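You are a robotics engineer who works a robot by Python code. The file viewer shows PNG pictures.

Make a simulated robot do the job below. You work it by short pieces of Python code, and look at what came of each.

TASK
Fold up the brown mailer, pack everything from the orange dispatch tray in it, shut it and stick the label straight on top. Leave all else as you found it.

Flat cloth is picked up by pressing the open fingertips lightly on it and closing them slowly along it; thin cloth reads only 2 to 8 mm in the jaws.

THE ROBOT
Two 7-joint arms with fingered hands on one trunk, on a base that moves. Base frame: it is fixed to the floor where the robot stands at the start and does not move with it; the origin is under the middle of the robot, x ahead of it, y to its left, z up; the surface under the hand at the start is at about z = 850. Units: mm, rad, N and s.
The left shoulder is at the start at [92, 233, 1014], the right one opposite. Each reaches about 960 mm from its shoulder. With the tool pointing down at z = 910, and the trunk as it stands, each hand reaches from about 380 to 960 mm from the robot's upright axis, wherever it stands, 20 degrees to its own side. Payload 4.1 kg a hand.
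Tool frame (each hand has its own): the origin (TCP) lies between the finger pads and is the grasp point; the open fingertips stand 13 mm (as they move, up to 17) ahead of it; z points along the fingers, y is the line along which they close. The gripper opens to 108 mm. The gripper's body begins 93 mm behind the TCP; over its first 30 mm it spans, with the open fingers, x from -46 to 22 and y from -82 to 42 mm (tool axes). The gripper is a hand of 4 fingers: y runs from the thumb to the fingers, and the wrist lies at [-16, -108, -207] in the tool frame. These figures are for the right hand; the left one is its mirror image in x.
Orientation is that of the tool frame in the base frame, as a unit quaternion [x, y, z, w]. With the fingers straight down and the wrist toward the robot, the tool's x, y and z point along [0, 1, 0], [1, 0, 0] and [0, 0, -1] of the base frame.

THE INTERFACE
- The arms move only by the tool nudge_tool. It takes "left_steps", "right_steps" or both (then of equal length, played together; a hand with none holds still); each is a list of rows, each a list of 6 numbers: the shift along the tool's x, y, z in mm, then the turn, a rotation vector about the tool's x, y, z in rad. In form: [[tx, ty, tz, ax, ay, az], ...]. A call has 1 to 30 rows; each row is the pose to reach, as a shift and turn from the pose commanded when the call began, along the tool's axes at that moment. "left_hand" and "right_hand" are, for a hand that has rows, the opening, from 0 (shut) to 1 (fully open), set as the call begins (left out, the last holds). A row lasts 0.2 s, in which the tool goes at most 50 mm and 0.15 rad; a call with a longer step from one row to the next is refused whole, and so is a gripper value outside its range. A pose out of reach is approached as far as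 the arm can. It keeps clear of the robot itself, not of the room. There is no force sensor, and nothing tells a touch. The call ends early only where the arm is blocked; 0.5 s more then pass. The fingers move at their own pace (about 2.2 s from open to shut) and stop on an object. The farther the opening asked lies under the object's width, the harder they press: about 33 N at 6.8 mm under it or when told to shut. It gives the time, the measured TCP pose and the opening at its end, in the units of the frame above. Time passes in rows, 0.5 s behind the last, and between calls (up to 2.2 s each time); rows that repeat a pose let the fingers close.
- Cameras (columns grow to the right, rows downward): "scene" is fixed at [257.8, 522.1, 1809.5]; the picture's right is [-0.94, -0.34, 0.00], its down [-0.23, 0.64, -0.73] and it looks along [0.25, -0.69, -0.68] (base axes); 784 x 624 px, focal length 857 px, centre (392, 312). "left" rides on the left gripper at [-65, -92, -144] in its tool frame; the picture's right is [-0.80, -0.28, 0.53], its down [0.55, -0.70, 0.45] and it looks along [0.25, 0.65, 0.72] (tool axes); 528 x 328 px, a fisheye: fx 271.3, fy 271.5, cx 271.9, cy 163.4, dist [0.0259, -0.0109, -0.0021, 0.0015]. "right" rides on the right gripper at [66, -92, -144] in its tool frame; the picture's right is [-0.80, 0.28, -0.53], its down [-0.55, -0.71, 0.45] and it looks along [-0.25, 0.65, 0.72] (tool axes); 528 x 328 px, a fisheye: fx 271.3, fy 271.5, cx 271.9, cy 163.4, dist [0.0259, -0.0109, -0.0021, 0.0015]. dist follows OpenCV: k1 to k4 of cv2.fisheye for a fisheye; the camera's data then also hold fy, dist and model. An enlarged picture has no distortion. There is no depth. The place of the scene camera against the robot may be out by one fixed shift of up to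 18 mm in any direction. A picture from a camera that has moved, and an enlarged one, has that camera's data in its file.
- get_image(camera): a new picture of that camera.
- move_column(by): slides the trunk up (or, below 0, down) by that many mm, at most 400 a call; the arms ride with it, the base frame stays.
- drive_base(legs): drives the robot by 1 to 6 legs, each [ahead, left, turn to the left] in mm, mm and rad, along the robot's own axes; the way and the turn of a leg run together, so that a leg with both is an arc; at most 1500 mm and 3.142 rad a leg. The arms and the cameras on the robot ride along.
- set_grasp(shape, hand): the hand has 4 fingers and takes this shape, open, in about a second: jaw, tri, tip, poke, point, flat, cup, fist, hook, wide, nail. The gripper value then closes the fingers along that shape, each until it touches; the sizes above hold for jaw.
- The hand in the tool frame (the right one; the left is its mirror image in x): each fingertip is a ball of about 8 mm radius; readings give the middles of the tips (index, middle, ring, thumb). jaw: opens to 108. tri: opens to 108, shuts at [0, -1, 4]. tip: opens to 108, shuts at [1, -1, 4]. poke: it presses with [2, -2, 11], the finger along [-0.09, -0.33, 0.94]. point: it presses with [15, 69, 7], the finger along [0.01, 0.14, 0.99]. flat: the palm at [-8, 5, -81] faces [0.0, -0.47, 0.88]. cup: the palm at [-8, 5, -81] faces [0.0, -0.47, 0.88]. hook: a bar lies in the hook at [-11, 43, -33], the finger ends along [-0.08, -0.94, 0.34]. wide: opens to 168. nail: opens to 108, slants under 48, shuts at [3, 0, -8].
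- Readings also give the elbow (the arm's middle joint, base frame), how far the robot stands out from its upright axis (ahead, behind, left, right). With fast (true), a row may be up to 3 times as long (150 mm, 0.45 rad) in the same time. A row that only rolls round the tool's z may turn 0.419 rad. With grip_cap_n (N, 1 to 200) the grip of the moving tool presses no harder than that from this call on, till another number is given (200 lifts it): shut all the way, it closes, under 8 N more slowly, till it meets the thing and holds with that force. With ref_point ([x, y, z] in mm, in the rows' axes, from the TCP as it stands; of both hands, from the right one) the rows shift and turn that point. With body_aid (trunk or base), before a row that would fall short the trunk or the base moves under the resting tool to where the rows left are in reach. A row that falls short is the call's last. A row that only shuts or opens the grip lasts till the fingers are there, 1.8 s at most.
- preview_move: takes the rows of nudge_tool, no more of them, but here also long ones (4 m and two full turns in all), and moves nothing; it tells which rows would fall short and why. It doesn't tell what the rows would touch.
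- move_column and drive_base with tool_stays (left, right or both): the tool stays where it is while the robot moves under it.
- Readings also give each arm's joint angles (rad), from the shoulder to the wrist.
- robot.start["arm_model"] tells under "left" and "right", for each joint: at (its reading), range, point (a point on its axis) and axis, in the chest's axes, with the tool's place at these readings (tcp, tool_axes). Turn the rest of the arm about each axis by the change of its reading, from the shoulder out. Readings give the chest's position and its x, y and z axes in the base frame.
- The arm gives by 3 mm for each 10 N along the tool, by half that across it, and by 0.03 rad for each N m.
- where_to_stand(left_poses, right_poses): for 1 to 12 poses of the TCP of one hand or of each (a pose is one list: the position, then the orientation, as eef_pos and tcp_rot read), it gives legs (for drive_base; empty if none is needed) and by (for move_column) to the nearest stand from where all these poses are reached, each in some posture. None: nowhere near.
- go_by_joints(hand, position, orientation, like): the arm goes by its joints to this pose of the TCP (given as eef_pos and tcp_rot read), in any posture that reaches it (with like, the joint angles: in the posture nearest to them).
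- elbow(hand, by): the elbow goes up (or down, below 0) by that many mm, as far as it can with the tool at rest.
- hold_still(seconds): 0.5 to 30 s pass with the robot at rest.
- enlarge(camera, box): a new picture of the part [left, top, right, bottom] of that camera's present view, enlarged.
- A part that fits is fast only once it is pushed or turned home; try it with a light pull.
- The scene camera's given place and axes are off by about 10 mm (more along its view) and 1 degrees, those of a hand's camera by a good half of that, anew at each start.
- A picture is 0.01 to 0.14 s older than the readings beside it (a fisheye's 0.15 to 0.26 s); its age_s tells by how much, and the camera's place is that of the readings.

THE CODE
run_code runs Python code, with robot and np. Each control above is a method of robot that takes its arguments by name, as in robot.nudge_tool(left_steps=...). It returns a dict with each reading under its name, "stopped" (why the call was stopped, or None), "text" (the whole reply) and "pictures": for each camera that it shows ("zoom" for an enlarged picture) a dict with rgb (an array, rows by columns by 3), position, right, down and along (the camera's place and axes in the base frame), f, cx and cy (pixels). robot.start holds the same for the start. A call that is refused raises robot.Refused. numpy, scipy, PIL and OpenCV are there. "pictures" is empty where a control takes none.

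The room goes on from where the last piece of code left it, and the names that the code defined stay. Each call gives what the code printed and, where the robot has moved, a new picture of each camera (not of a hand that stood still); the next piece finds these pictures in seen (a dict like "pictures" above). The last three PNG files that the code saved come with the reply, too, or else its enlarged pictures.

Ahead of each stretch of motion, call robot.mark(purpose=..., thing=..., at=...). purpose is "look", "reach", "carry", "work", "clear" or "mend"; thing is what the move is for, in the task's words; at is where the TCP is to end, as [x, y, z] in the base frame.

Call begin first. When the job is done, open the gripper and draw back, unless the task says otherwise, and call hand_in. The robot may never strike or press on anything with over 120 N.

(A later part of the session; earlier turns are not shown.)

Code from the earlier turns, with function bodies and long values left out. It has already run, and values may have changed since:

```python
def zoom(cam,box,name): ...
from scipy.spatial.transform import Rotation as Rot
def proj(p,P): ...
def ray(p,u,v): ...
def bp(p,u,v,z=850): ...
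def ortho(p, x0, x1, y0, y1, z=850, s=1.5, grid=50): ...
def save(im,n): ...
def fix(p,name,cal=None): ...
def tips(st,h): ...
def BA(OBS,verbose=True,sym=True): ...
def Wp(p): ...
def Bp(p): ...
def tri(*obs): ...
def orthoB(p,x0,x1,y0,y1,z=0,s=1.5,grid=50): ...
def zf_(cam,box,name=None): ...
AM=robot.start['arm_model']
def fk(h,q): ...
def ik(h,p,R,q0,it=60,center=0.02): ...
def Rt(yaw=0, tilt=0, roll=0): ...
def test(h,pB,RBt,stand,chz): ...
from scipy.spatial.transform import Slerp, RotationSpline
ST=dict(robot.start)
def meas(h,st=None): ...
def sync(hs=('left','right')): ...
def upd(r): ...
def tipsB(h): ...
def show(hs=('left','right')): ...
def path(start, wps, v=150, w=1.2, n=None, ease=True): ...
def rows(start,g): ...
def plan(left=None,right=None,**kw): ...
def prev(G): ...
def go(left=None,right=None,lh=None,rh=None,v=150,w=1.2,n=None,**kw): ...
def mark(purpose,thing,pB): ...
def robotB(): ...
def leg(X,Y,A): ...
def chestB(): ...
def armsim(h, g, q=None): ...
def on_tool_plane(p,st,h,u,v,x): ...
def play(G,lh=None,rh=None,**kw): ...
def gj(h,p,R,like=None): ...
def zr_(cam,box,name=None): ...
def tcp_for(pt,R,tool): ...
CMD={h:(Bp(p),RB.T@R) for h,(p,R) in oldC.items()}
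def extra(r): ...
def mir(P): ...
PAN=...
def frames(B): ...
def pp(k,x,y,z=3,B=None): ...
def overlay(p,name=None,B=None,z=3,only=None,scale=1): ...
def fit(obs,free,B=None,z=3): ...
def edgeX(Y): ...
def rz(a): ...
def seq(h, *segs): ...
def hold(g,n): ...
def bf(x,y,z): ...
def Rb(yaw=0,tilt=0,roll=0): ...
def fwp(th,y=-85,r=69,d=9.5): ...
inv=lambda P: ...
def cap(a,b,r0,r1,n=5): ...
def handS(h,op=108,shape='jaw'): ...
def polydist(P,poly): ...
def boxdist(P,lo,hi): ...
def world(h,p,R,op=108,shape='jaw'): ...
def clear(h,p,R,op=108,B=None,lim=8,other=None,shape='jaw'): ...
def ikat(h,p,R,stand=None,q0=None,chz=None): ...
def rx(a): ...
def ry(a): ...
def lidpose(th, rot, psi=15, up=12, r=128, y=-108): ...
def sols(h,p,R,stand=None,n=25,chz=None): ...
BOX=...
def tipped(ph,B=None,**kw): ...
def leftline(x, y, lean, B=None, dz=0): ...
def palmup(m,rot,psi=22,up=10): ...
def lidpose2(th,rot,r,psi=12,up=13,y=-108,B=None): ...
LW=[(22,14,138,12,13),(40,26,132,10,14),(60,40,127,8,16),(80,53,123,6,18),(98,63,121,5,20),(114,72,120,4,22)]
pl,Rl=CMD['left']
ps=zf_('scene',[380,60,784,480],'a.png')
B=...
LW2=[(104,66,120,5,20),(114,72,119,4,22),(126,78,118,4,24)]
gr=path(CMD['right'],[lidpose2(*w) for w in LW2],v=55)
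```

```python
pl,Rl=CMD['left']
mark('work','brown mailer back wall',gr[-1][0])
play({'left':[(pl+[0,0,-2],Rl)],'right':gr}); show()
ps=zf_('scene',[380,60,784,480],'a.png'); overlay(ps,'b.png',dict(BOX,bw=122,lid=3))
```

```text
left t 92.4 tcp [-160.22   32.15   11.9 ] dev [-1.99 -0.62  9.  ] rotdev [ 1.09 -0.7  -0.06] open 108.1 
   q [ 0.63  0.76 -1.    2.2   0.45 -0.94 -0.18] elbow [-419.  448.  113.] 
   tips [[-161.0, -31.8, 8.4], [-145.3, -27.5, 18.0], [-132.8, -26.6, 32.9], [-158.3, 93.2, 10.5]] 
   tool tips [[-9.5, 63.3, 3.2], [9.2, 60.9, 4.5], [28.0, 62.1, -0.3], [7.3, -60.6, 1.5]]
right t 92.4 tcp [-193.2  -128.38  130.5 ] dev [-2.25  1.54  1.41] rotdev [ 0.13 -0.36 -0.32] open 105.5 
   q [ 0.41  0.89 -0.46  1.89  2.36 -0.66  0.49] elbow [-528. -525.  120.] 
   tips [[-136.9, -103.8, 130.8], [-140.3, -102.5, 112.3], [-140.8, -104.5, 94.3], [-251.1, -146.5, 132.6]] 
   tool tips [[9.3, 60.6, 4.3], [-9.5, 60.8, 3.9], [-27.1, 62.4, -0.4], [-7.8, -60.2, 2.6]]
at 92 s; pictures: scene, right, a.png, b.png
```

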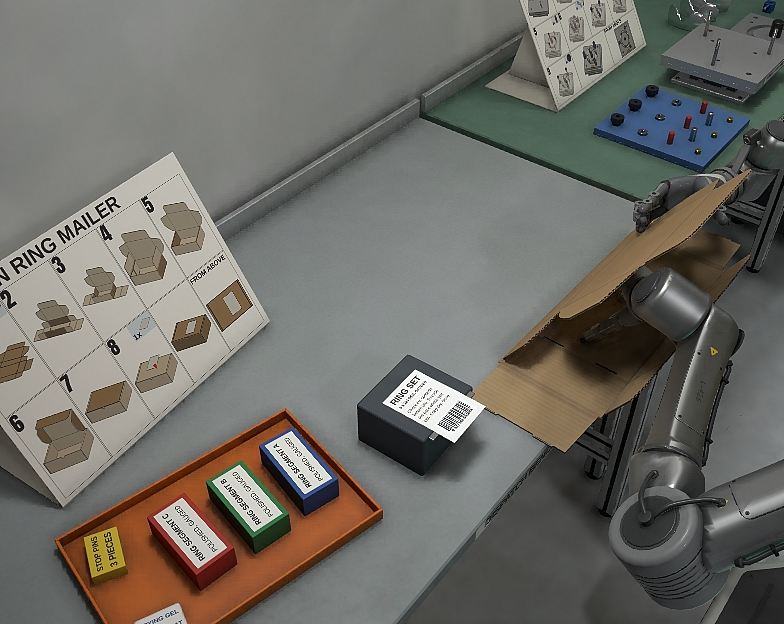

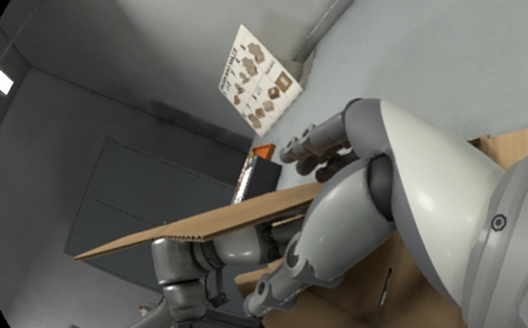

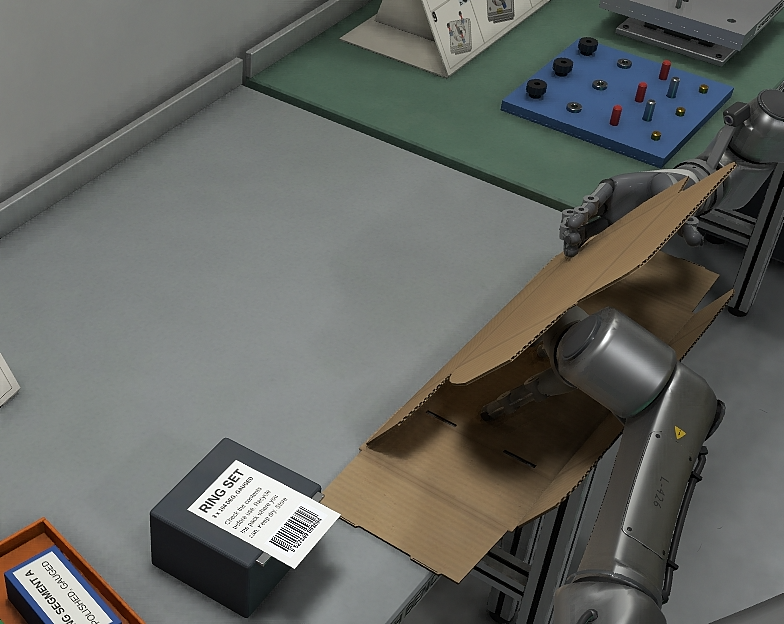

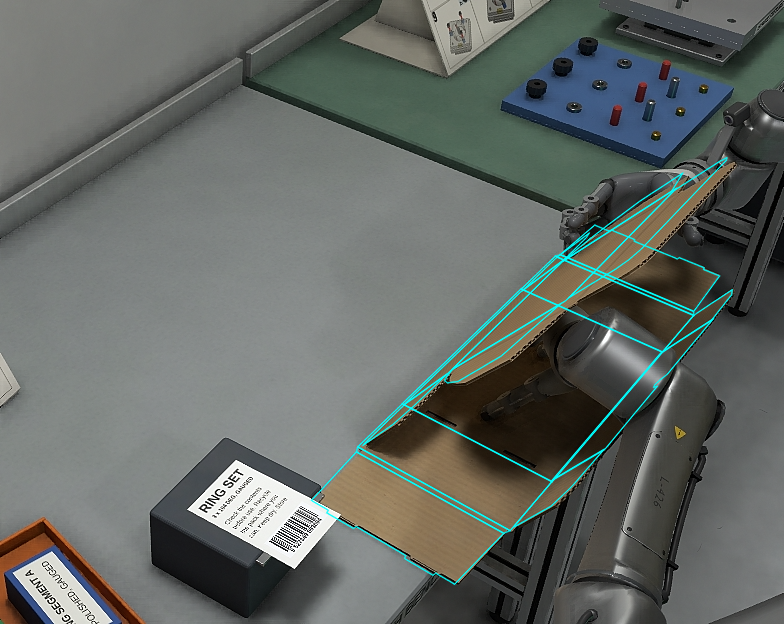

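```python
upd(robot.hold_still(seconds=5))
ps0=zf_('scene',[380,60,784,480])
wp=[lidpose2(110,70,119,4,22),lidpose2(90,62,121,5,20),lidpose2(70,52,124,6,18),lidpose2(52,44,127,8,16),lidpose2(42,40,130,8,14,y=-135),lidpose2(38,40,130,8,8,y=-215)]
mark('clear','brown mailer back wall',wp[-1][0])
gr=path(CMD['right'],wp,v=130)
print([clear('right',p,R,B=dict(BOX,bw=55,lid=0),lim=3) for p,R in gr[-4:]])
play({'right':gr}); show()
ps=zf_('scene',[380,60,784,480],'a.png'); overlay(ps,'b.png',dict(BOX,bw=55,lid=0))
```

```text
[[], [], [], []]
left t 100.6 tcp [-157.95   31.61   12.3 ] dev [ 0.27 -1.17  9.4 ] rotdev [ 1.19 -0.68 -0.03] open 102.8 
   q [ 0.63  0.76 -0.99  2.21  0.45 -0.95 -0.17] elbow [-419.  446.  114.] 
   tips [[-158.1, -33.1, 9.1], [-143.0, -28.0, 18.3], [-130.5, -27.1, 33.2], [-155.7, 94.4, 11.6]] 
   tool tips [[-8.9, 64.1, 3.2], [9.2, 60.9, 4.5], [28.0, 62.1, -0.3], [8.1, -62.3, 1.2]]
right t 100.6 tcp [ -17.6  -229.48  125.4 ] dev [-1.76  1.22  0.8 ] rotdev [ 0.08  0.16 -0.29] open 105.5 
   q [ 0.83  1.03 -0.81  1.47  2.38 -0.66  1.22] elbow [-438. -533.  228.] 
   tips [[29.5, -220.9, 86.8], [15.4, -217.8, 74.7], [1.7, -218.0, 61.7], [-62.8, -231.6, 166.0]] 
   tool tips [[9.3, 60.6, 4.3], [-9.5, 60.8, 3.9], [-28.0, 61.5, 0.1], [-7.8, -60.2, 2.6]]
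at 101 s; pictures: scene, right, left, a.png, b.png
```

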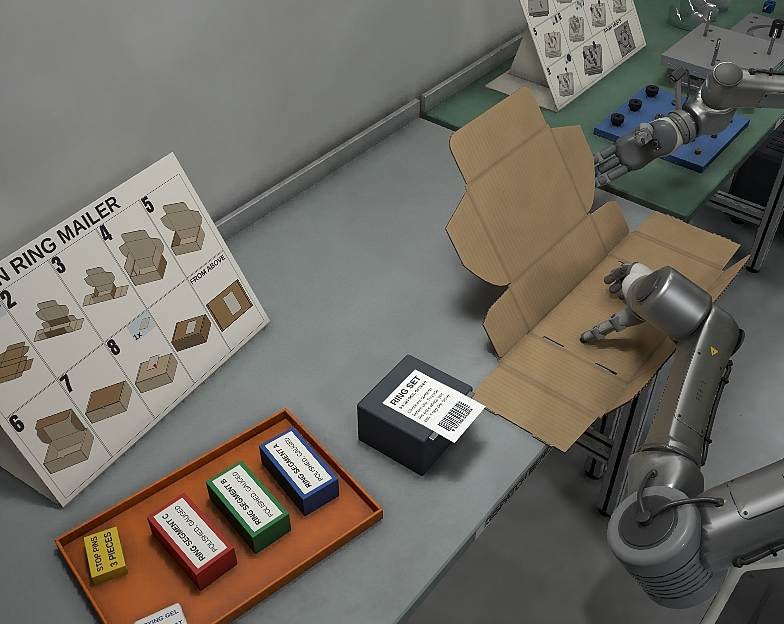

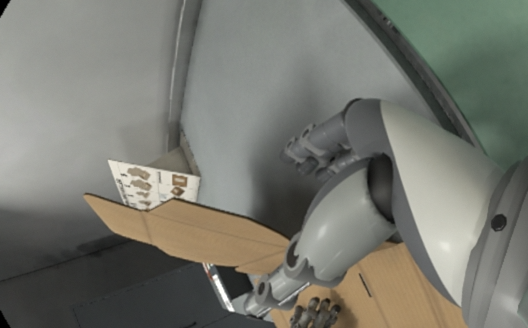

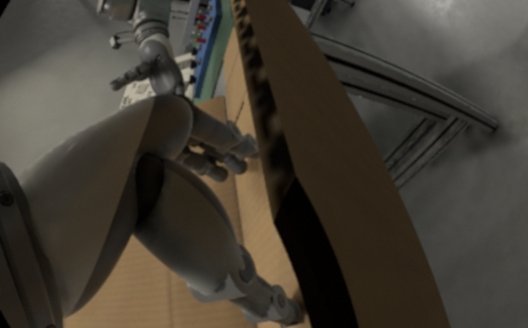

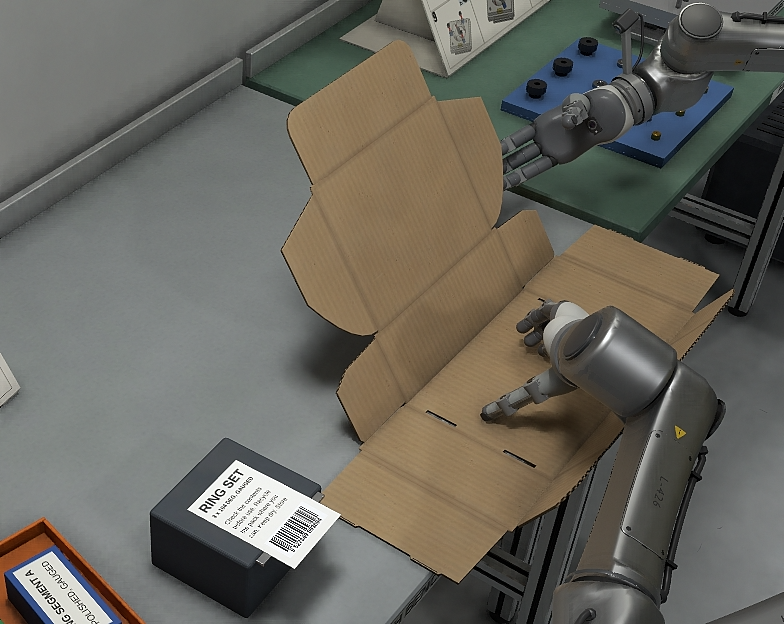

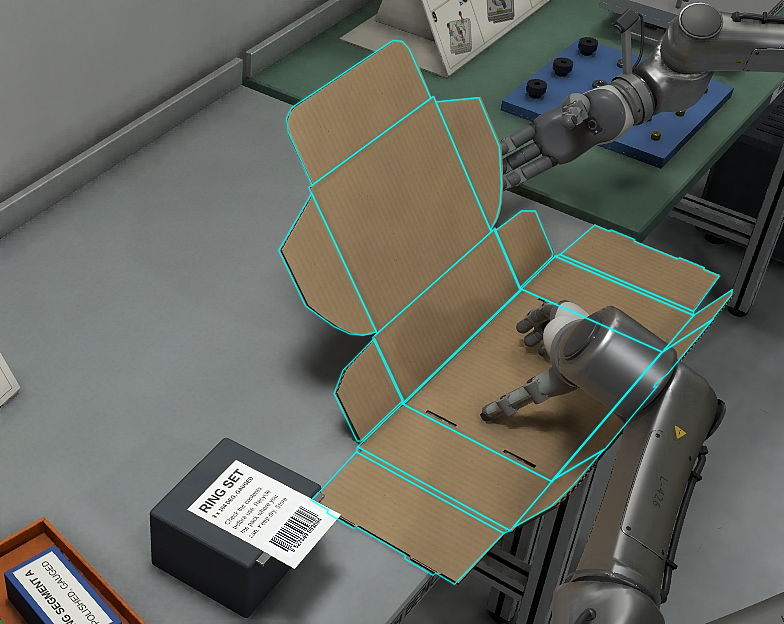

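```python
BOX.update(bw=55.5,lid=0,x=-167.5)
TIP={'right':{'index':(9,61.3,4),'middle':(-10,61.3,4),'ring':(-28,61.3,0),'thumb':(-7,-61.3,2)}}
def tipv(h,name,op=108,shape='jaw'): return handS(h,op,shape)[name+'tip'][0,:3]
def contact(h,R,B,panel,xy,tip,op=108,side=-1,shape='jaw',gap=0):
    Rp,t=frames(B)[panel]; n=Rp[:,2]*side
    p=Rp@np.array([xy[0],xy[1],1.5])+t+n*9.5-R@tipv(h,tip,op,shape)
    S=np.concatenate(list(handS(h,op,shape).values())); o=S[:,:3]@R.T; k=0
    while (polydist((p+o-t)@Rp,PAN[panel][3])-S[:,3]).min()<-0.6 and k<80: p=p+n*0.7; k+=1
    return p+n*gap,R
def report(h,wp,Bs,op=108,lim=5,other=None,shape='jaw',stand=None):
    q=np.array(ST[h+'_joint angles'])
    for (p,R),B in zip(wp,Bs):
        o=ikat(h,p,R,stand,q); q=o[0]
        print(p.round(),o[0].round(1),'err',o[1],o[3],clear(h,p,R,op,B,lim,other,shape))
def Rside(rot,psi,up):   # right hand pointing left; rot 0 palm up, 90 palm to the robot
    return rz(BOX['a'])@rz(-psi)@rx(up)@ry(-rot)@np.array([[1,0,0],[0,0,1],[0,-1,0.]])
EW=[(0,35,5,-3),(25,35,10,-5),(50,35,15,-8),(75,35,22,-10),(100,35,32,-12),(118,35,40,-14),(134,35,46,-16)]
Bs=[dict(BOX,eBR=w[0]) for w in EW]
wp=[contact('right',Rside(*w[1:]),B,'eBR',(144,-189),'middle') for w,B in zip(EW,Bs)]
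report('right',wp,Bs,other=world('left',*meas('left')))
```

```text
[ -72. -186.   95.] [ 1.   1.2 -1.3  1.9  1.8 -0.3  2. ] err 0 [-446. -554.  300.] ['ring/eBR 1', 'ringtip/eBR 0']
[ -96. -181.  112.] [ 0.6  1.1 -0.8  2.   1.2 -0.6  2.4] err 0 [-493. -558.  206.] ['middletip/eBR 5', 'ring/eBR 4', 'ringtip/eBR -1']
[-116. -161.  127.] [ 0.4  0.7 -0.3  2.2  1.  -1.2  2.4] err 0 [-509. -466.   66.] ['middletip/eBR 3', 'ringtip/eBR 0']
[-127. -132.  137.] [ 0.4  0.3 -0.2  2.3  0.7 -1.6  2.4] err 0 [-501. -360.    9.] ['middletip/eBR 2', 'ringtip/eBR 0']
[-126.  -98.  140.] [ 0.4  0.1 -0.3  2.3  0.3 -1.7  2.4] err 0 [-496. -251.   -9.] ['middletip/eBR 1', 'ringtip/eBR -1']
[-117.  -73.  138.] [ 0.4 -0.1 -0.3  2.2 -0.  -1.8  2.4] err 0 [-498. -182.   -5.] ['indextip/eBR 5', 'middletip/eBR 0', 'ringtip/eBR -1']
[-105.  -55.  133.] [ 0.5 -0.2 -0.3  2.1 -0.2 -1.8  2.4] err 0 [-497. -148.    3.] ['indextip/eBR 3', 'middletip/eBR 0', 'ringtip/eBR 1']
at 101 s; pictures: none, as the robot has not moved
```

```python
EW=[(0,48,10,-10),(25,50,12,-14),(50,54,15,-18),(75,58,20,-22),(100,62,27,-26),(118,65,33,-28),(134,68,38,-30)]
Bs=[dict(BOX,eBR=w[0]) for w in EW]
wp=[contact('right',Rside(*w[1:]),B,'eBR',(146,-189),'middle') for w,B in zip(EW,Bs)]
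report('right',wp,Bs,other=world('left',*meas('left')))
nb=frames(BOX)['bw'][0][:,2]
a1=(wp[0][0]-nb*12+[0,-38,0],wp[0][1]); a2=(wp[0][0]-nb*10,wp[0][1])
gr=path(CMD['right'],[a1,a2]+wp[1:],v=80)
for (p,R),o in list(zip(gr,armsim('right',gr)))[::2]: print(o[0],round(o[1]),o[3][3].round(),clear('right',p,R,lim=4))
prev({'right':gr})
```

```text
[ -83. -176.   90.] [ 1.7  1.1 -2.2  2.   2.4  0.3  1.4] err 0 [-379. -478.  454.] ['index/eBR 4', 'middle/eBR 3', 'middletip/eBR 3', 'ring/eBR 0', 'ringtip/eBR 0']
[-109. -168.  106.] [ 1.9  1.  -2.4  2.1  2.6  0.4  1.3] err 0 [-375. -446.  504.] ['index/eBR 4', 'indextip/eBR 3', 'middle/eBR 4', 'middletip/eBR 1', 'ring/eBR 3', 'ringtip/eBR -1']
[-130. -148.  117.] [ 2.   0.9 -2.5  2.2  2.8  0.6  1.3] err 0 [-363. -394.  541.] ['index/eBR 4', 'indextip/eBR 0', 'middletip/eBR 0', 'ringtip/eBR 2']
[-142. -119.  122.] [ 2.2  0.6 -2.5  2.3  2.8  0.9  1.4] err 55 [-347. -274.  578.] ['indextip/eBR 0', 'middletip/eBR 1']
[-144.  -85.  122.] [ 2.3  0.2 -2.5  2.3  2.8  1.   1.7] err 141 [-373. -111.  583.] ['indextip/eBR 0', 'middletip/eBR 2']
[-138.  -59.  117.] [ 2.5 -0.2 -2.5  2.3  2.8  1.   2.1] err 199 [-438.   20.  545.] ['indextip/eBR 0', 'middletip/eBR 1', 'thumb/OTHER palm 23', 'thumbtip/OTHER ring 17', 'thumbtip/OTHER palm 14']
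[-128.  -40.  110.] [ 2.6 -0.4 -2.5  2.3  2.8  0.9  2.4] err 201 [-497.   77.  520.] ['indextip/eBR 0', 'middletip/eBR 1', 'thumb/OTHER ring 7', 'thumb/OTHER palm 2', 'thumbtip/OTHER ring 5', 'thumbtip/OTHER palm -1']
[ 0.79  1.02 -0.76  1.49  2.28 -0.66  1.27] 0 [-446. -533.  219.] []
[ 0.81  1.16 -0.98  1.78  1.93 -0.38  1.59] 0 [-472. -562.  253.] []
[ 0.78  1.2  -1.1   1.94  1.03 -0.33  2.36] 0 [-484. -569.  252.] []
[ 0.68  1.08 -0.93  1.97  0.94 -0.5   2.37] 0 [-481. -551.  205.] []
[ 0.58  1.03 -0.77  2.09  0.84 -0.69  2.4 ] 0 [-499. -548.  177.] ['index/eBR 2', 'indextip/eBR -5', 'middle/eBR -4', 'middletip/eBR -3', 'ring/eBR 0', 'ringtip/eBR 1']
[ 0.49  0.94 -0.66  2.22  0.68 -0.93  2.42] 0 [-508. -531.  139.] []
[ 0.47  0.76 -0.62  2.31  0.47 -1.22  2.42] 0 [-498. -484.   89.] []
[ 0.49  0.54 -0.66  2.31  0.24 -1.47  2.39] 0 [-479. -414.   48.] []
[ 0.5   0.33 -0.71  2.23 -0.   -1.62  2.33] 0 [-470. -337.   19.] []
[ 0.48  0.18 -0.7   2.14 -0.16 -1.66  2.24] 0 [-476. -283.    4.] []
every row is in reach
right fingertips at the last pose, as now bent (base frame): [[304.0, -690.0, 946.0], [293.0, -689.0, 931.0], [279.0, -690.0, 918.0], [253.0, -581.0, 974.0]]
at 101 s; pictures: scene
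```

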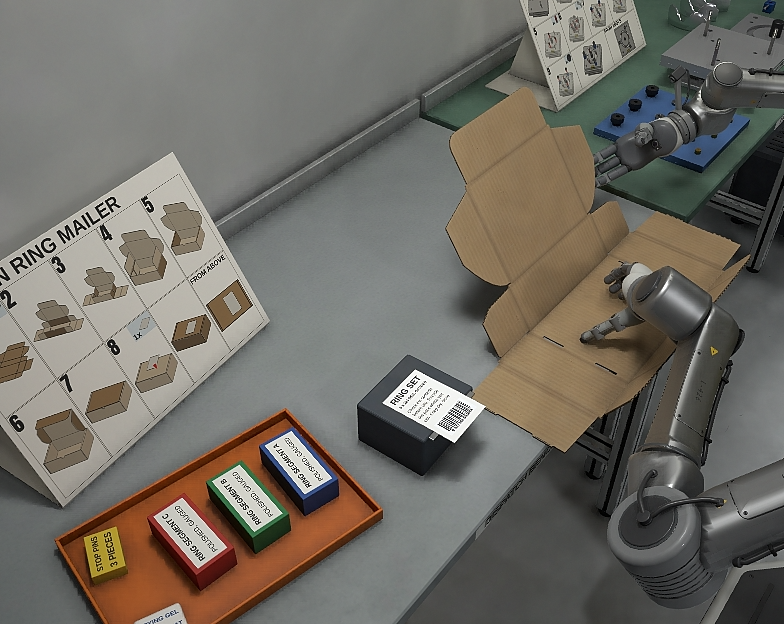

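```python
OP=38
hp,hR=leftline(42,56,3,dz=-7)
Bs=[dict(BOX,eBR=w[0]) for w in EW]
wp=[contact('right',Rside(*w[1:]),B,'eBR',(146,-189),'middle',op=OP) for w,B in zip(EW,Bs)]
for (p,R),B in zip(wp,Bs): print(p.round(),clear('right',p,R,OP,B,4,world('left',hp,hR)))
print(clear('left',hp,hR,lim=6))
a1=(wp[0][0]-nb*13+[0,-45,4],wp[0][1]); a2=(wp[0][0]-nb*11,wp[0][1])
gr=path(CMD['right'],[a1,a2],v=60); print(len(gr),[clear('right',p,R,OP,lim=4) for p,R in gr[-5:]])
pl,Rl=CMD['left']
gl=seq('left',([(pl+[0,0,22],Rl),leftline(40,55,5,dz=12)],dict(v=90)),([(hp,hR)],dict(n=3)))
prev({'right':gr+path(gr[-1],wp[1:],v=70)})
mark('reach','brown mailer back right ear',a2[0])
play({'left':gl,'right':gr},rh=0.35); show()
ps=zf_('scene',[440,120,784,480],'a.png'); overlay(ps,'b.png')
```

```text
[ -58. -186.   67.] ['middletip/eBR 3', 'ring/eBR 3', 'ringtip/eBR 0']
[ -84. -180.   84.] ['indextip/eBR 3', 'middletip/eBR 1', 'ringtip/eBR -1']
[-105. -163.   97.] ['indextip/eBR 0', 'middletip/eBR 0', 'ringtip/eBR 2']
[-118. -137.  105.] ['indextip/eBR 0', 'middletip/eBR 1']
[-121. -107.  107.] ['indextip/eBR 0', 'middletip/eBR 2']
[-116.  -84.  104.] ['indextip/eBR 0', 'middletip/eBR 1']
[-108.  -66.   98.] ['indextip/eBR 0', 'middletip/eBR 1']
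['index/base 3', 'index/table 6', 'indextip/base -7', 'indextip/table -4', 'middle/base 4', 'middletip/base -6', 'middletip/table -3', 'ringtip/base -1', 'ringtip/bw 3', 'ringtip/table 2', 'thumb/base 3', 'thumbtip/base -7', 'thumbtip/oL 1', 'thumbtip/table -4']
10 [[], [], [], [], []]
every row is in reach
right fingertips at the last pose, as now bent (base frame): [[315.0, -721.0, 935.0], [304.0, -720.0, 919.0], [291.0, -721.0, 907.0], [265.0, -612.0, 962.0]]
left t 103.8 tcp [-120.5    60.82   12.5 ] dev [1.09 0.19 5.1 ] rotdev [-0.31 -0.31 -0.18] open 102.7 
   q [ 0.93  0.82 -0.95  1.86  1.43 -1.02 -0.41] elbow [-348.  439.  208.] 
   tips [[-123.1, -0.6, 11.0], [-105.1, 0.1, 10.5], [-87.8, 1.2, 16.2], [-117.4, 123.6, 10.1]] 
   tool tips [[-7.5, 61.0, 2.9], [10.4, 61.6, 4.4], [28.0, 62.1, -0.3], [7.9, -62.4, 1.0]]
right t 103.8 tcp [ -51.17 -184.49   62.5 ] dev [-1.8   1.84  1.7 ] rotdev [-0.01 -0.17 -0.04] open 38.5 
   q [ 1.6   1.05 -2.11  1.85  2.34  0.26  1.49] elbow [-368. -483.  418.] 
   tips [[-25.6, -188.9, 50.2], [-38.0, -187.7, 35.7], [-51.6, -191.7, 24.9], [-70.8, -174.2, 78.6]] 
   tool tips [[8.5, 27.2, 3.6], [-10.6, 27.7, 4.5], [-27.7, 26.4, -0.5], [-1.8, -27.2, 2.7]]
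at 104 s; pictures: scene, right, left, a.png, b.png
```

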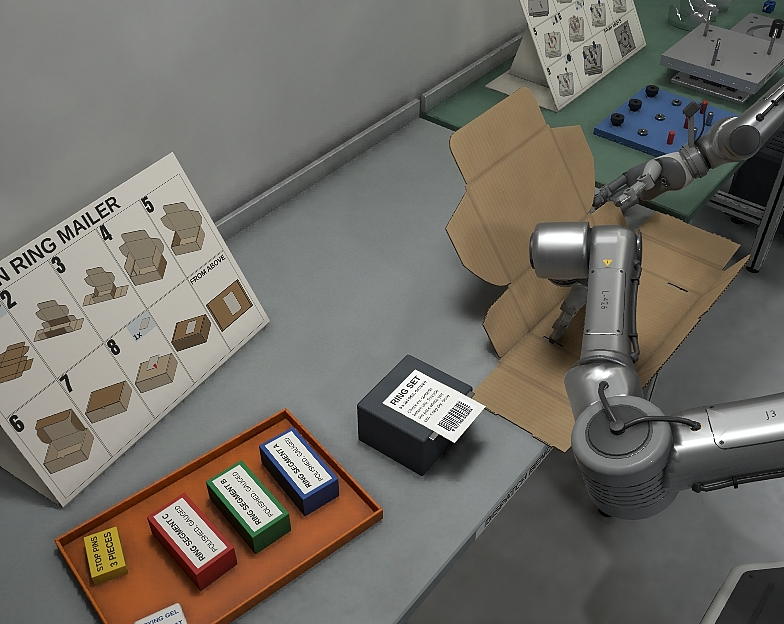

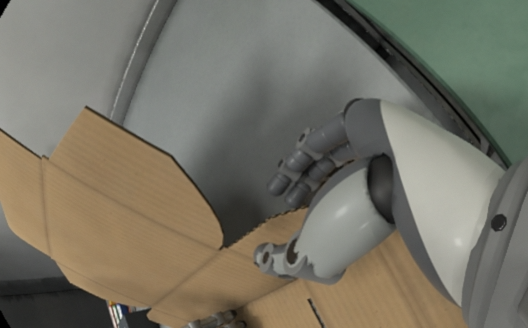

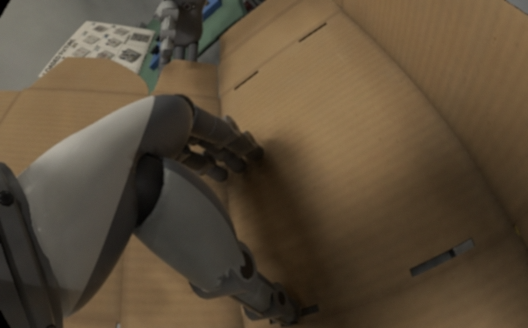

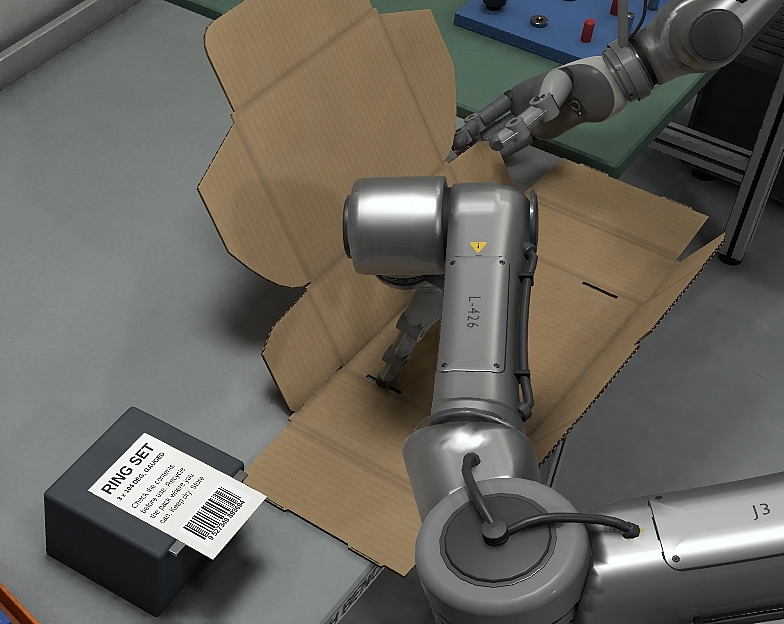

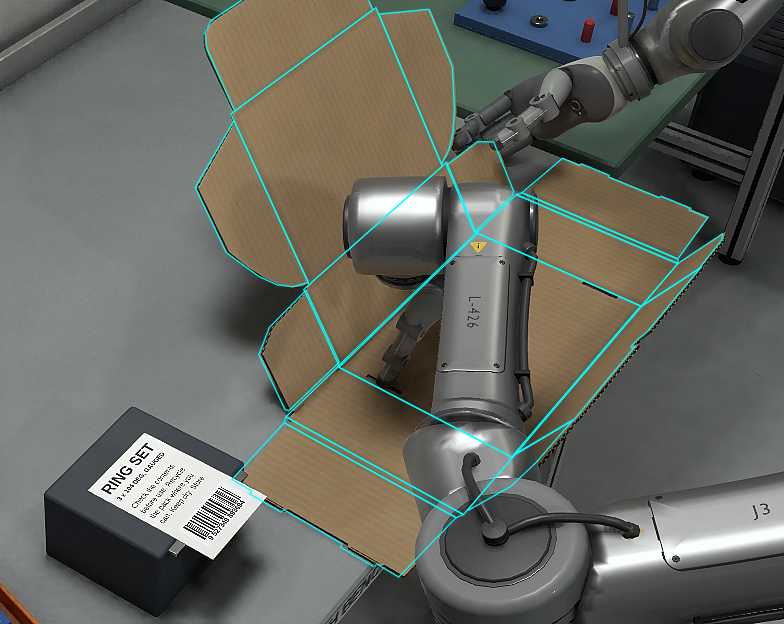

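```python
BOX['fw']=59
EW=[(0,48,10,-10),(25,50,12,-14),(50,54,15,-18),(75,58,20,-22),(100,62,27,-26),(120,65,33,-28),(140,68,38,-30)]
Bs=[dict(BOX,eBR=w[0],bw=55.5+np.interp(w[0],[0,25,60,100,140],[0,5,5,-2,-8])) for w in EW]
wp=[contact('right',Rside(*w[1:]),B,'eBR',(145,-188),'middle',op=OP) for w,B in zip(EW,Bs)]
gr=path(CMD['right'],wp,v=80); prev({'right':gr})
print(clear('right',*wp[-1],OP,Bs[-1],4,world('left',*meas('left'))))
mark('work','brown mailer back right ear',wp[-1][0])
pl,Rl=CMD['left']
play({'left':[(pl+[0,0,-1.5],Rl)],'right':gr}); show()
overlay(zf_('left',[60,0,400,260],'a.png'),'b.png',Bs[-1],only=['eBR','bw','base'])
```

```text
right hand would fall short: row 7, 8, 9, 10, 11, 12, 13 (row 7: joint 3, 5 at its end (1 is at the shoulder); short by 15.0 mm and 0.07 rad; another posture of the arm reaches the last pose; with body_aid the robot looks for a place from which the rows are in reach)
right fingertips at the last pose, as now bent (base frame): [[319.0, -691.0, 941.0], [309.0, -689.0, 927.0], [295.0, -690.0, 914.0], [295.0, -642.0, 951.0]]
['indextip/eBR 1', 'middletip/eBR 0', 'ringtip/eBR 4']
['right hand out of reach, approached as far as the arm can: row 7 (row 7: joint 3, 5 at its end (1 is at the shoulder); short by 15.0 mm and 0.07 rad)']
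ENDED EARLY ['right'] [array([1.35, 0.06, 6.9 ]), array([-27.74, -81.36,   8.73])]
Traceback (most recent call last):
  File "code64", line 10, in <module>
    play({'left':[(pl+[0,0,-1.5],Rl)],'right':gr}); show()
    ~~~~^^^^^^^^^^^^^^^^^^^^^^^^^^^^^^^^^^^^^^^^^^
  File "code17", line 17, in play
    print('ENDED EARLY',far,[(meas(h)[0]-CMD[h][0]) for h in G]); sync(G.keys()); raise RuntimeError('move ended early')
                                                                                  ^^^^^^^^^^^^^^^^^^^^^^^^^^^^^^^^^^^^^^
RuntimeError: move ended early
at 106 s; pictures: scene, right, left
```

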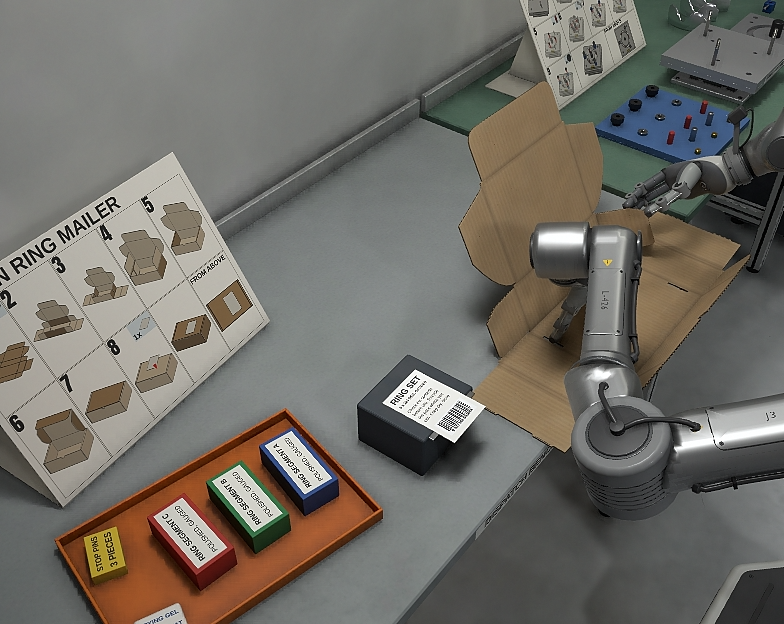

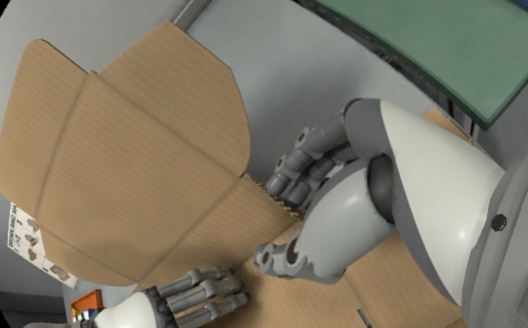

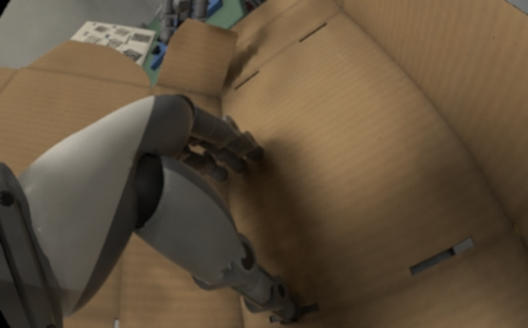

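```python
CMD['left']=(pl+[0,0,-1.5],Rl)
def pv(G):
    a={h+'_steps':rows(CMD[h],g if len(g)<=30 else g[::int(np.ceil(len(g)/29))]+[g[-1]]) for h,g in G.items()}
    t=robot.preview_move(**a)['text']; return t.startswith('every row is in reach'),t.split('\n')[0]
def play(G,lh=None,rh=None,check=True,**kw):
    n=max(len(g) for g in G.values()); G={h:list(g)+[g[-1]]*(n-len(g)) for h,g in G.items()}
    if check:
        ok,t=pv(G)
        if not ok: raise RuntimeError('NOT MOVED: '+t)
    for i in range(0,n,30):
        a={h+'_steps':rows(CMD[h],g[i:i+30]) for h,g in G.items()}
        if i==0:
            if lh is not None: a['left_hand']=float(lh)
            if rh is not None: a['right_hand']=float(rh)
        r=upd(robot.nudge_tool(**a,**kw)); ex=extra(r)
        if ex: print(ex)
        for h,g in G.items(): CMD[h]=g[i:i+30][-1]
        far=[h for h in G if np.linalg.norm(meas(h)[0]-CMD[h][0])>16]
        if r.get('stopped') or far or any('short' in l for l in ex):
            print('ENDED EARLY',far,[(meas(h)[0]-CMD[h][0]) for h in G]); sync(far); raise RuntimeError('move ended early')
    return r
show(['right'])
def selfmotion(h,q,sgn,n=60,step=0.08):
    q=np.array(q,float); p0,R0_,_,_=fk(h,q); c,Rc=chestB(); last=None; rg=np.array(AM[h]['range']); out=[]
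    for i in range(n):
        x,R,P,A=fk(h,q); J=np.r_[np.cross(A,x-P).T/300,A.T]; v=np.linalg.svd(J)[2][-1]
        if last is None: v=v*sgn*np.sign((fk(h,q+v*1e-3)[2][3]-P[3])[2])
        elif v@last<0: v=-v
        last=v; q=q+v*step
        for k in range(3):
            x,R,P,A=fk(h,q); J=np.r_[np.cross(A,x-P).T/300,A.T]; q=q+np.linalg.pinv(J)@np.r_[(p0-x)/300,Rot.from_matrix(R0_@R.T).as_rotvec()]
        out.append((q.copy(),(c+Rc@fk(h,q)[2][3]).round(),bool(((q>=rg[:,0]-.01)&(q<=rg[:,1]+.01)).all())))
    return out
for o in selfmotion('right',ST['right_joint angles'],-1)[::4]: print(o)
print(meas('right')[1])
```

```text
right t 105.7 tcp [-120.31 -142.42  103.3 ] dev [0. 0. 0.] rotdev [0. 0. 0.] open 39.3 
   q [ 2.08  0.73 -2.56  2.19  2.87  0.76  1.32] elbow [-341. -340.  546.] 
   tips [[-94.4, -151.7, 95.9], [-105.6, -152.9, 79.3], [-118.7, -157.9, 68.3], [-139.8, -126.9, 114.7]] 
   tool tips [[9.4, 26.7, 3.5], [-10.6, 27.7, 4.5], [-27.7, 26.4, -0.5], [-1.8, -27.2, 2.7]]
(array([ 2.06,  0.76, -2.53,  2.19,  2.9 ,  0.73,  1.27]), array([-342., -349.,  544.]), False)
(array([ 1.99,  0.87, -2.4 ,  2.17,  3.01,  0.66,  1.05]), array([-352., -393.,  528.]), False)
(array([ 1.91,  0.97, -2.26,  2.14,  3.14,  0.61,  0.83]), array([-362., -429.,  507.]), False)
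(array([ 1.82,  1.05, -2.13,  2.12,  3.28,  0.57,  0.61]), array([-372., -459.,  484.]), False)
(array([ 1.71,  1.11, -1.99,  2.1 ,  3.42,  0.55,  0.39]), array([-383., -484.,  459.]), False)
(array([ 1.59,  1.16, -1.83,  2.07,  3.55,  0.54,  0.18]), array([-394., -505.,  431.]), False)
(array([ 1.46,  1.19, -1.67,  2.05,  3.67,  0.55, -0.02]), array([-405., -522.,  402.]), False)
(array([ 1.31,  1.21, -1.48,  2.04,  3.77,  0.58, -0.2 ]), array([-417., -536.,  369.]), False)
(array([ 1.15,  1.2 , -1.29,  2.02,  3.86,  0.62, -0.38]), array([-429., -547.,  334.]), False)
(array([ 0.99,  1.18, -1.09,  2.01,  3.93,  0.68, -0.54]), array([-442., -552.,  295.]), False)
(array([ 0.83,  1.12, -0.89,  2.  ,  3.98,  0.76, -0.7 ]), array([-456., -552.,  252.]), False)
(array([ 0.69,  1.04, -0.69,  1.99,  4.  ,  0.85, -0.85]), array([-470., -544.,  204.]), False)
(array([ 0.56,  0.92, -0.5 ,  1.98,  4.  ,  0.96, -1.01]), array([-484., -526.,  153.]), False)
(array([ 0.47,  0.77, -0.32,  1.98,  3.98,  1.09, -1.17]), array([-497., -495.,  102.]), False)
(array([ 0.4 ,  0.61, -0.16,  1.98,  3.94,  1.22, -1.33]), array([-507., -451.,   56.]), False)
[[ 0.61  0.71  0.35]
 [ 0.08 -0.49  0.87]
 [ 0.79 -0.51 -0.35]]
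at 106 s; pictures: none, as the robot has not moved
```

```python
def earpath(rot,psi,up,e0=80):
    R0_=CMD['right'][1]; R1=Rside(rot,psi,up); sl=Slerp([0,1],Rot.from_matrix([R0_,R1])); out=[]
    for e_,s in((e0,0.45),(100,0.8),(120,1),(140,1)):
        B=dict(BOX,eBR=e_,bw=55.5+np.interp(e_,[0,25,60,100,140],[0,5,5,-2,-8]))
        out.append(contact('right',sl([s]).as_matrix()[0],B,'eBR',(143,-187),'middle',op=OP))
    return out,B
for o in((48,0,-10),(48,-10,-15),(55,-10,-30),(60,0,-35),(40,0,5),(60,-20,-35),(70,-10,-45),(55,10,0)):
    wp,B=earpath(*o); gr=path(CMD['right'],wp,v=70); ok,t=pv({'right':gr}); s=armsim('right',gr)[-1]
    print(o,ok,t[:90],s[0].round(1),round(s[1]),clear('right',*wp[-1],OP,B,4,world('left',*meas('left'))))
```

```text
(48, 0, -10) True every row is in reach [ 1.8  0.9 -2.2  2.   2.4  0.3  1.5] 0 ['indextip/eBR 0', 'middle/eBR 3', 'middletip/eBR 1']
(48, -10, -15) True every row is in reach [ 1.7  1.  -2.   1.9  2.1  0.   1.6] 0 ['indextip/eBR -1', 'middle/eBR 4', 'middletip/eBR 3']
(55, -10, -30) True every row is in reach [ 2.   0.8 -2.4  2.   2.4  0.2  1.3] 0 ['indextip/eBR 0']
(60, 0, -35) True every row is in reach [ 2.1  0.6 -2.5  2.   2.8  0.4  1.2] 3 ['indextip/eBR 0']
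(40, 0, 5) True every row is in reach [ 1.3  1.1 -1.6  1.9  1.9  0.1  1.9] 0 ['index/eBR 4', 'indextip/eBR -1', 'middle/eBR 1', 'middletip/eBR 1', 'ring/eBR 4']
(60, -20, -35) True every row is in reach [ 1.9  0.8 -2.3  1.9  2.2  0.1  1.3] 0 ['indextip/eBR -1', 'middletip/eBR 4']
(70, -10, -45) True every row is in reach [ 2.1  0.6 -2.5  2.   2.6  0.4  1. ] 0 ['indextip/eBR 0']
(55, 10, 0) True every row is in reach [ 1.6  1.  -2.1  2.   2.5  0.6  1.3] 0 ['indextip/eBR 3', 'middle/eBR 2', 'middletip/eBR 0', 'ring/eBR 2', 'ringtip/eBR 0']
at 106 s; pictures: scene
```

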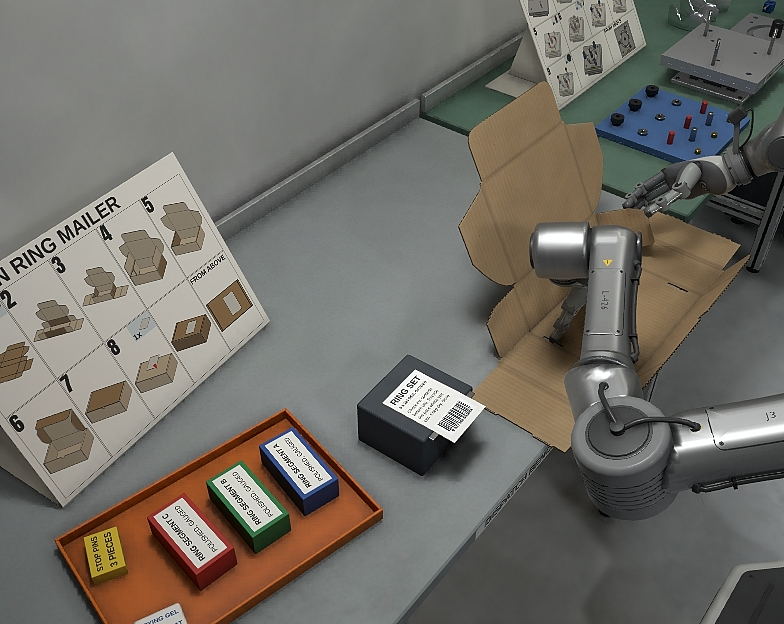

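```python
wp,B=earpath(48,-8,-15); gr=path(CMD['right'],wp,v=70)
mark('work','brown mailer back right ear',wp[-1][0])
play({'right':gr}); show()
overlay(zf_('left',[60,0,400,260],'a.png'),'b.png',B,only=['eBR','bw','base'])
```

```text
left t 107.6 tcp [-121.22   61.43   12.8 ] dev [0.38 0.8  6.9 ] rotdev [-0.18 -0.4  -0.06] open 100.5 
   q [ 0.94  0.83 -0.95  1.87  1.43 -1.02 -0.41] elbow [-351.  438.  209.] 
   tips [[-123.6, -0.0, 11.2], [-106.4, 0.2, 12.0], [-88.4, 1.8, 16.4], [-118.4, 121.7, 10.3]] 
   tool tips [[-7.5, 61.0, 2.9], [9.7, 62.2, 3.1], [28.0, 62.1, -0.3], [7.5, -59.9, 1.3]]
right t 107.6 tcp [-96.08 -81.21 100.8 ] dev [ 0.55 -1.06  0.03] rotdev [0.32 0.25 0.14] open 38.7 
   q [ 1.75  0.96 -2.13  1.94  2.14  0.13  1.62] elbow [-346. -439.  455.] 
   tips [[-70.8, -78.0, 89.1], [-83.5, -82.3, 75.5], [-94.2, -91.3, 63.9], [-118.0, -76.3, 116.5]] 
   tool tips [[8.9, 26.3, 3.9], [-10.2, 26.0, 4.3], [-27.7, 26.4, -0.5], [-1.8, -27.2, 2.7]]
at 108 s; pictures: scene, right, left, a.png, b.png
```

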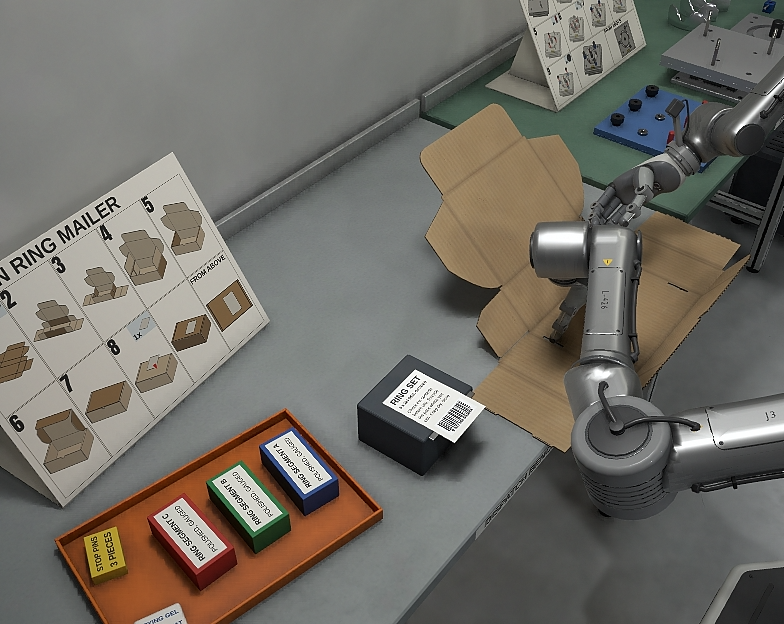

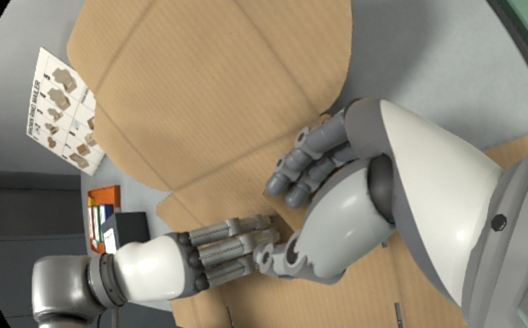

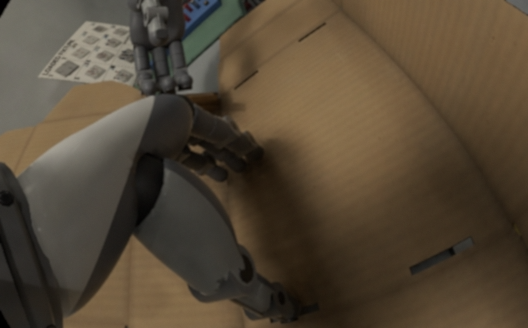

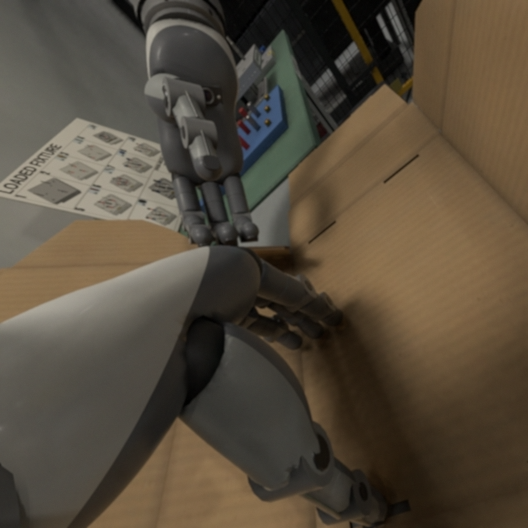

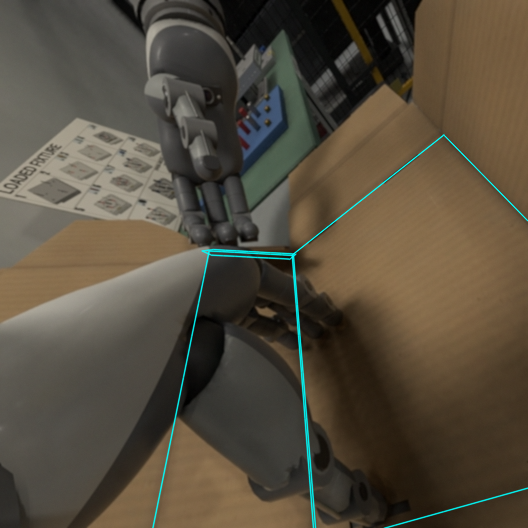

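```python
def fkB(h,q):
    c,Rc=chestB(); x,R,P,A=fk(h,q); return c+Rc@x,Rc@R
def viaq(h,qs,ps):
    # orientations from a joint-space route, positions as given
    c,Rc=chestB(); return [(np.array(p,float),fkB(h,q)[1]) for q,p in zip(qs,ps)]
q0=np.array(ST['right_joint angles'])
tgt=(np.array([-235,-150,165.]),Rb(45,8))
o=ikat('right',*tgt,q0=[1.3,1.0,-1.7,2.2,0.5,-1.0,1.5]); print(o); qT=o[0]
def blend(s,q6): q=q0+(qT-q0)*s; q[5]=q6; return q
qs=[blend(0.05,-0.2),blend(0.25,-0.5),blend(0.5,-0.7),blend(0.75,-0.8)]
for q in qs: print(fkB('right',q)[0].round())
ps_=[(-118,-95,128),(-160,-115,165),(-195,-130,175),(-220,-142,172)]
wp=viaq('right',qs,ps_)+[tgt]
gr=path(CMD['right'],wp,v=160); print(len(gr),pv({'right':gr}))
for (p,R),s in list(zip(gr,armsim('right',gr)))[::2]: print(s[0].round(1),round(s[1]),s[3][3].round(),clear('right',p,R,OP,dict(BOX,eBR=70),4,world('left',*meas('left'))))
```

```text
(array([ 1.4 ,  1.37, -1.52,  2.49,  0.78, -0.74,  1.06]), 12, 0.02, array([-462., -562.,  412.]))
[-156. -100.   56.]
[-219. -127.   43.]
[-239. -156.   56.]
[-230. -172.   95.]
17 (True, 'every row is in reach')
[ 1.7  1.  -2.1  1.9  2.1  0.   1.6] 0 [-351. -442.  459.] ['middle/eBR -10', 'ring/eBR -6']
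[ 1.6  1.1 -1.7  1.9  2.  -0.5  1.7] 0 [-368. -477.  432.] ['middle/eBR 3', 'ring/eBR -10']
[ 1.6  1.1 -1.6  1.9  2.  -0.8  1.5] 0 [-375. -484.  432.] []
[ 1.6  1.1 -1.5  2.   1.9 -1.   1.3] 0 [-380. -488.  436.] []
[ 1.6  1.1 -1.4  2.1  1.8 -1.   1.2] 0 [-388. -496.  439.] []
[ 1.6  1.2 -1.4  2.2  1.6 -1.   1.2] 0 [-403. -511.  438.] []
[ 1.5  1.3 -1.4  2.4  1.3 -1.   1.1] 0 [-420. -528.  429.] []
[ 1.4  1.3 -1.4  2.5  1.  -0.9  1.1] 0 [-445. -552.  408.] []
[ 1.3  1.4 -1.4  2.5  0.8 -0.8  1. ] 14 [-462. -565.  392.] []
at 110 s; pictures: scene
```

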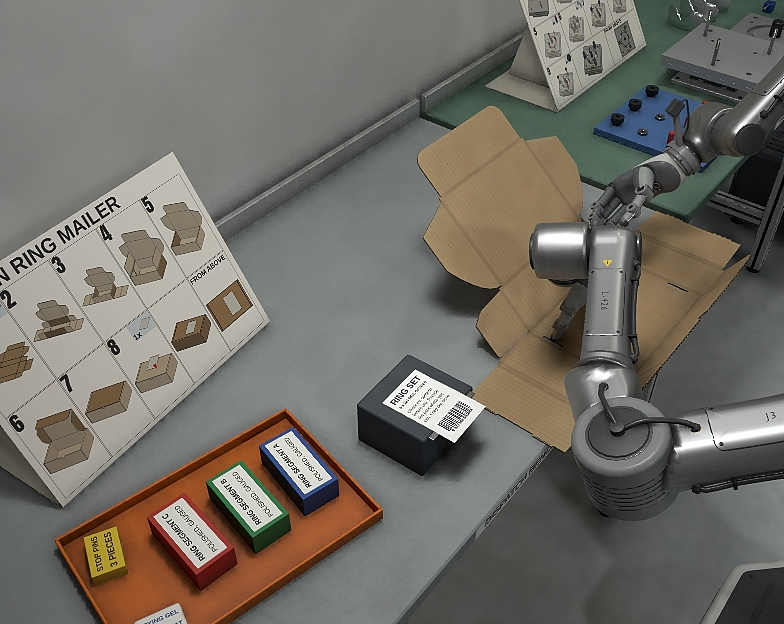

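```python
tgt=(np.array([-212,-135,135.]),Rb(55,5))
wp=viaq('right',qs,[(-118,-95,128),(-152,-112,158),(-180,-124,160),(-200,-132,148)])+[tgt]
gr=path(CMD['right'],wp,v=160)
mark('clear','brown mailer back right ear',tgt[0])
play({'right':gr},rh=0.0); show(['right'])
mark('reach','brown mailer front wall',tgt[0]+[-85,0,0])
r=upd(robot.drive_base(legs=[leg(-823,0,np.radians(-2))],tool_stays='left')); print(extra(r),robotB()); sync(['right']); show()
ps=zf_('scene',[440,90,784,480],'a.png'); overlay(ps,'b.png',dict(BOX,eBR=67))
overlay(zf_('left',[60,0,400,260]),'c.png',dict(BOX,eBR=67),only=['eBR','bw','base'])
```

```text
right t 114.6 tcp [-213.39 -135.16  134.8 ] dev [-1.39 -0.16 -0.2 ] rotdev [0.29 0.09 0.2 ] open 0.0 
   q [ 1.64  1.28 -1.84  2.38  0.86 -0.5   0.91] elbow [-427. -530.  451.] 
   tips [[-217.1, -122.3, 130.4], [-209.3, -145.9, 134.6], [-188.7, -149.6, 134.7], [-213.9, -131.4, 134.8]] 
   tool tips [[10.8, 7.5, 5.1], [-9.8, -6.0, -0.4], [-28.4, 3.7, 0.3], [2.7, 2.6, 0.2]]
[] [-825.2     0.02   -0.04]
left t 117.7 tcp [-119.19   61.65   13.1 ] dev [2.41 1.02 7.2 ] rotdev [-0.53 -0.36 -0.41] open 99.2 
   q [ 1.04  0.69 -0.93  1.49  1.57 -1.08 -0.66] elbow [-398.  389.  218.] 
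   tips [[-122.0, 0.2, 11.8], [-105.3, 0.5, 11.6], [-86.8, 1.9, 17.1], [-117.1, 118.7, 9.7]] 
   tool tips [[-7.5, 61.0, 2.9], [9.1, 61.9, 4.1], [28.0, 62.1, -0.3], [6.2, -56.8, 1.8]]
right t 117.7 tcp [-296.05 -134.37  134.7 ] dev [0. 0. 0.] rotdev [0. 0. 0.] open 0.0 
   q [ 1.64  1.28 -1.84  2.37  0.87 -0.5   0.91] elbow [-513. -527.  451.] 
   tips [[-299.5, -121.0, 128.9], [-291.4, -146.1, 134.9], [-271.4, -148.9, 134.5], [-295.1, -128.3, 136.2]] 
   tool tips [[10.9, 7.9, 6.6], [-10.9, -6.3, -0.9], [-28.4, 3.7, 0.3], [3.0, 5.5, -1.0]]
at 119 s; pictures: scene, right, a.png, b.png, c.png
```

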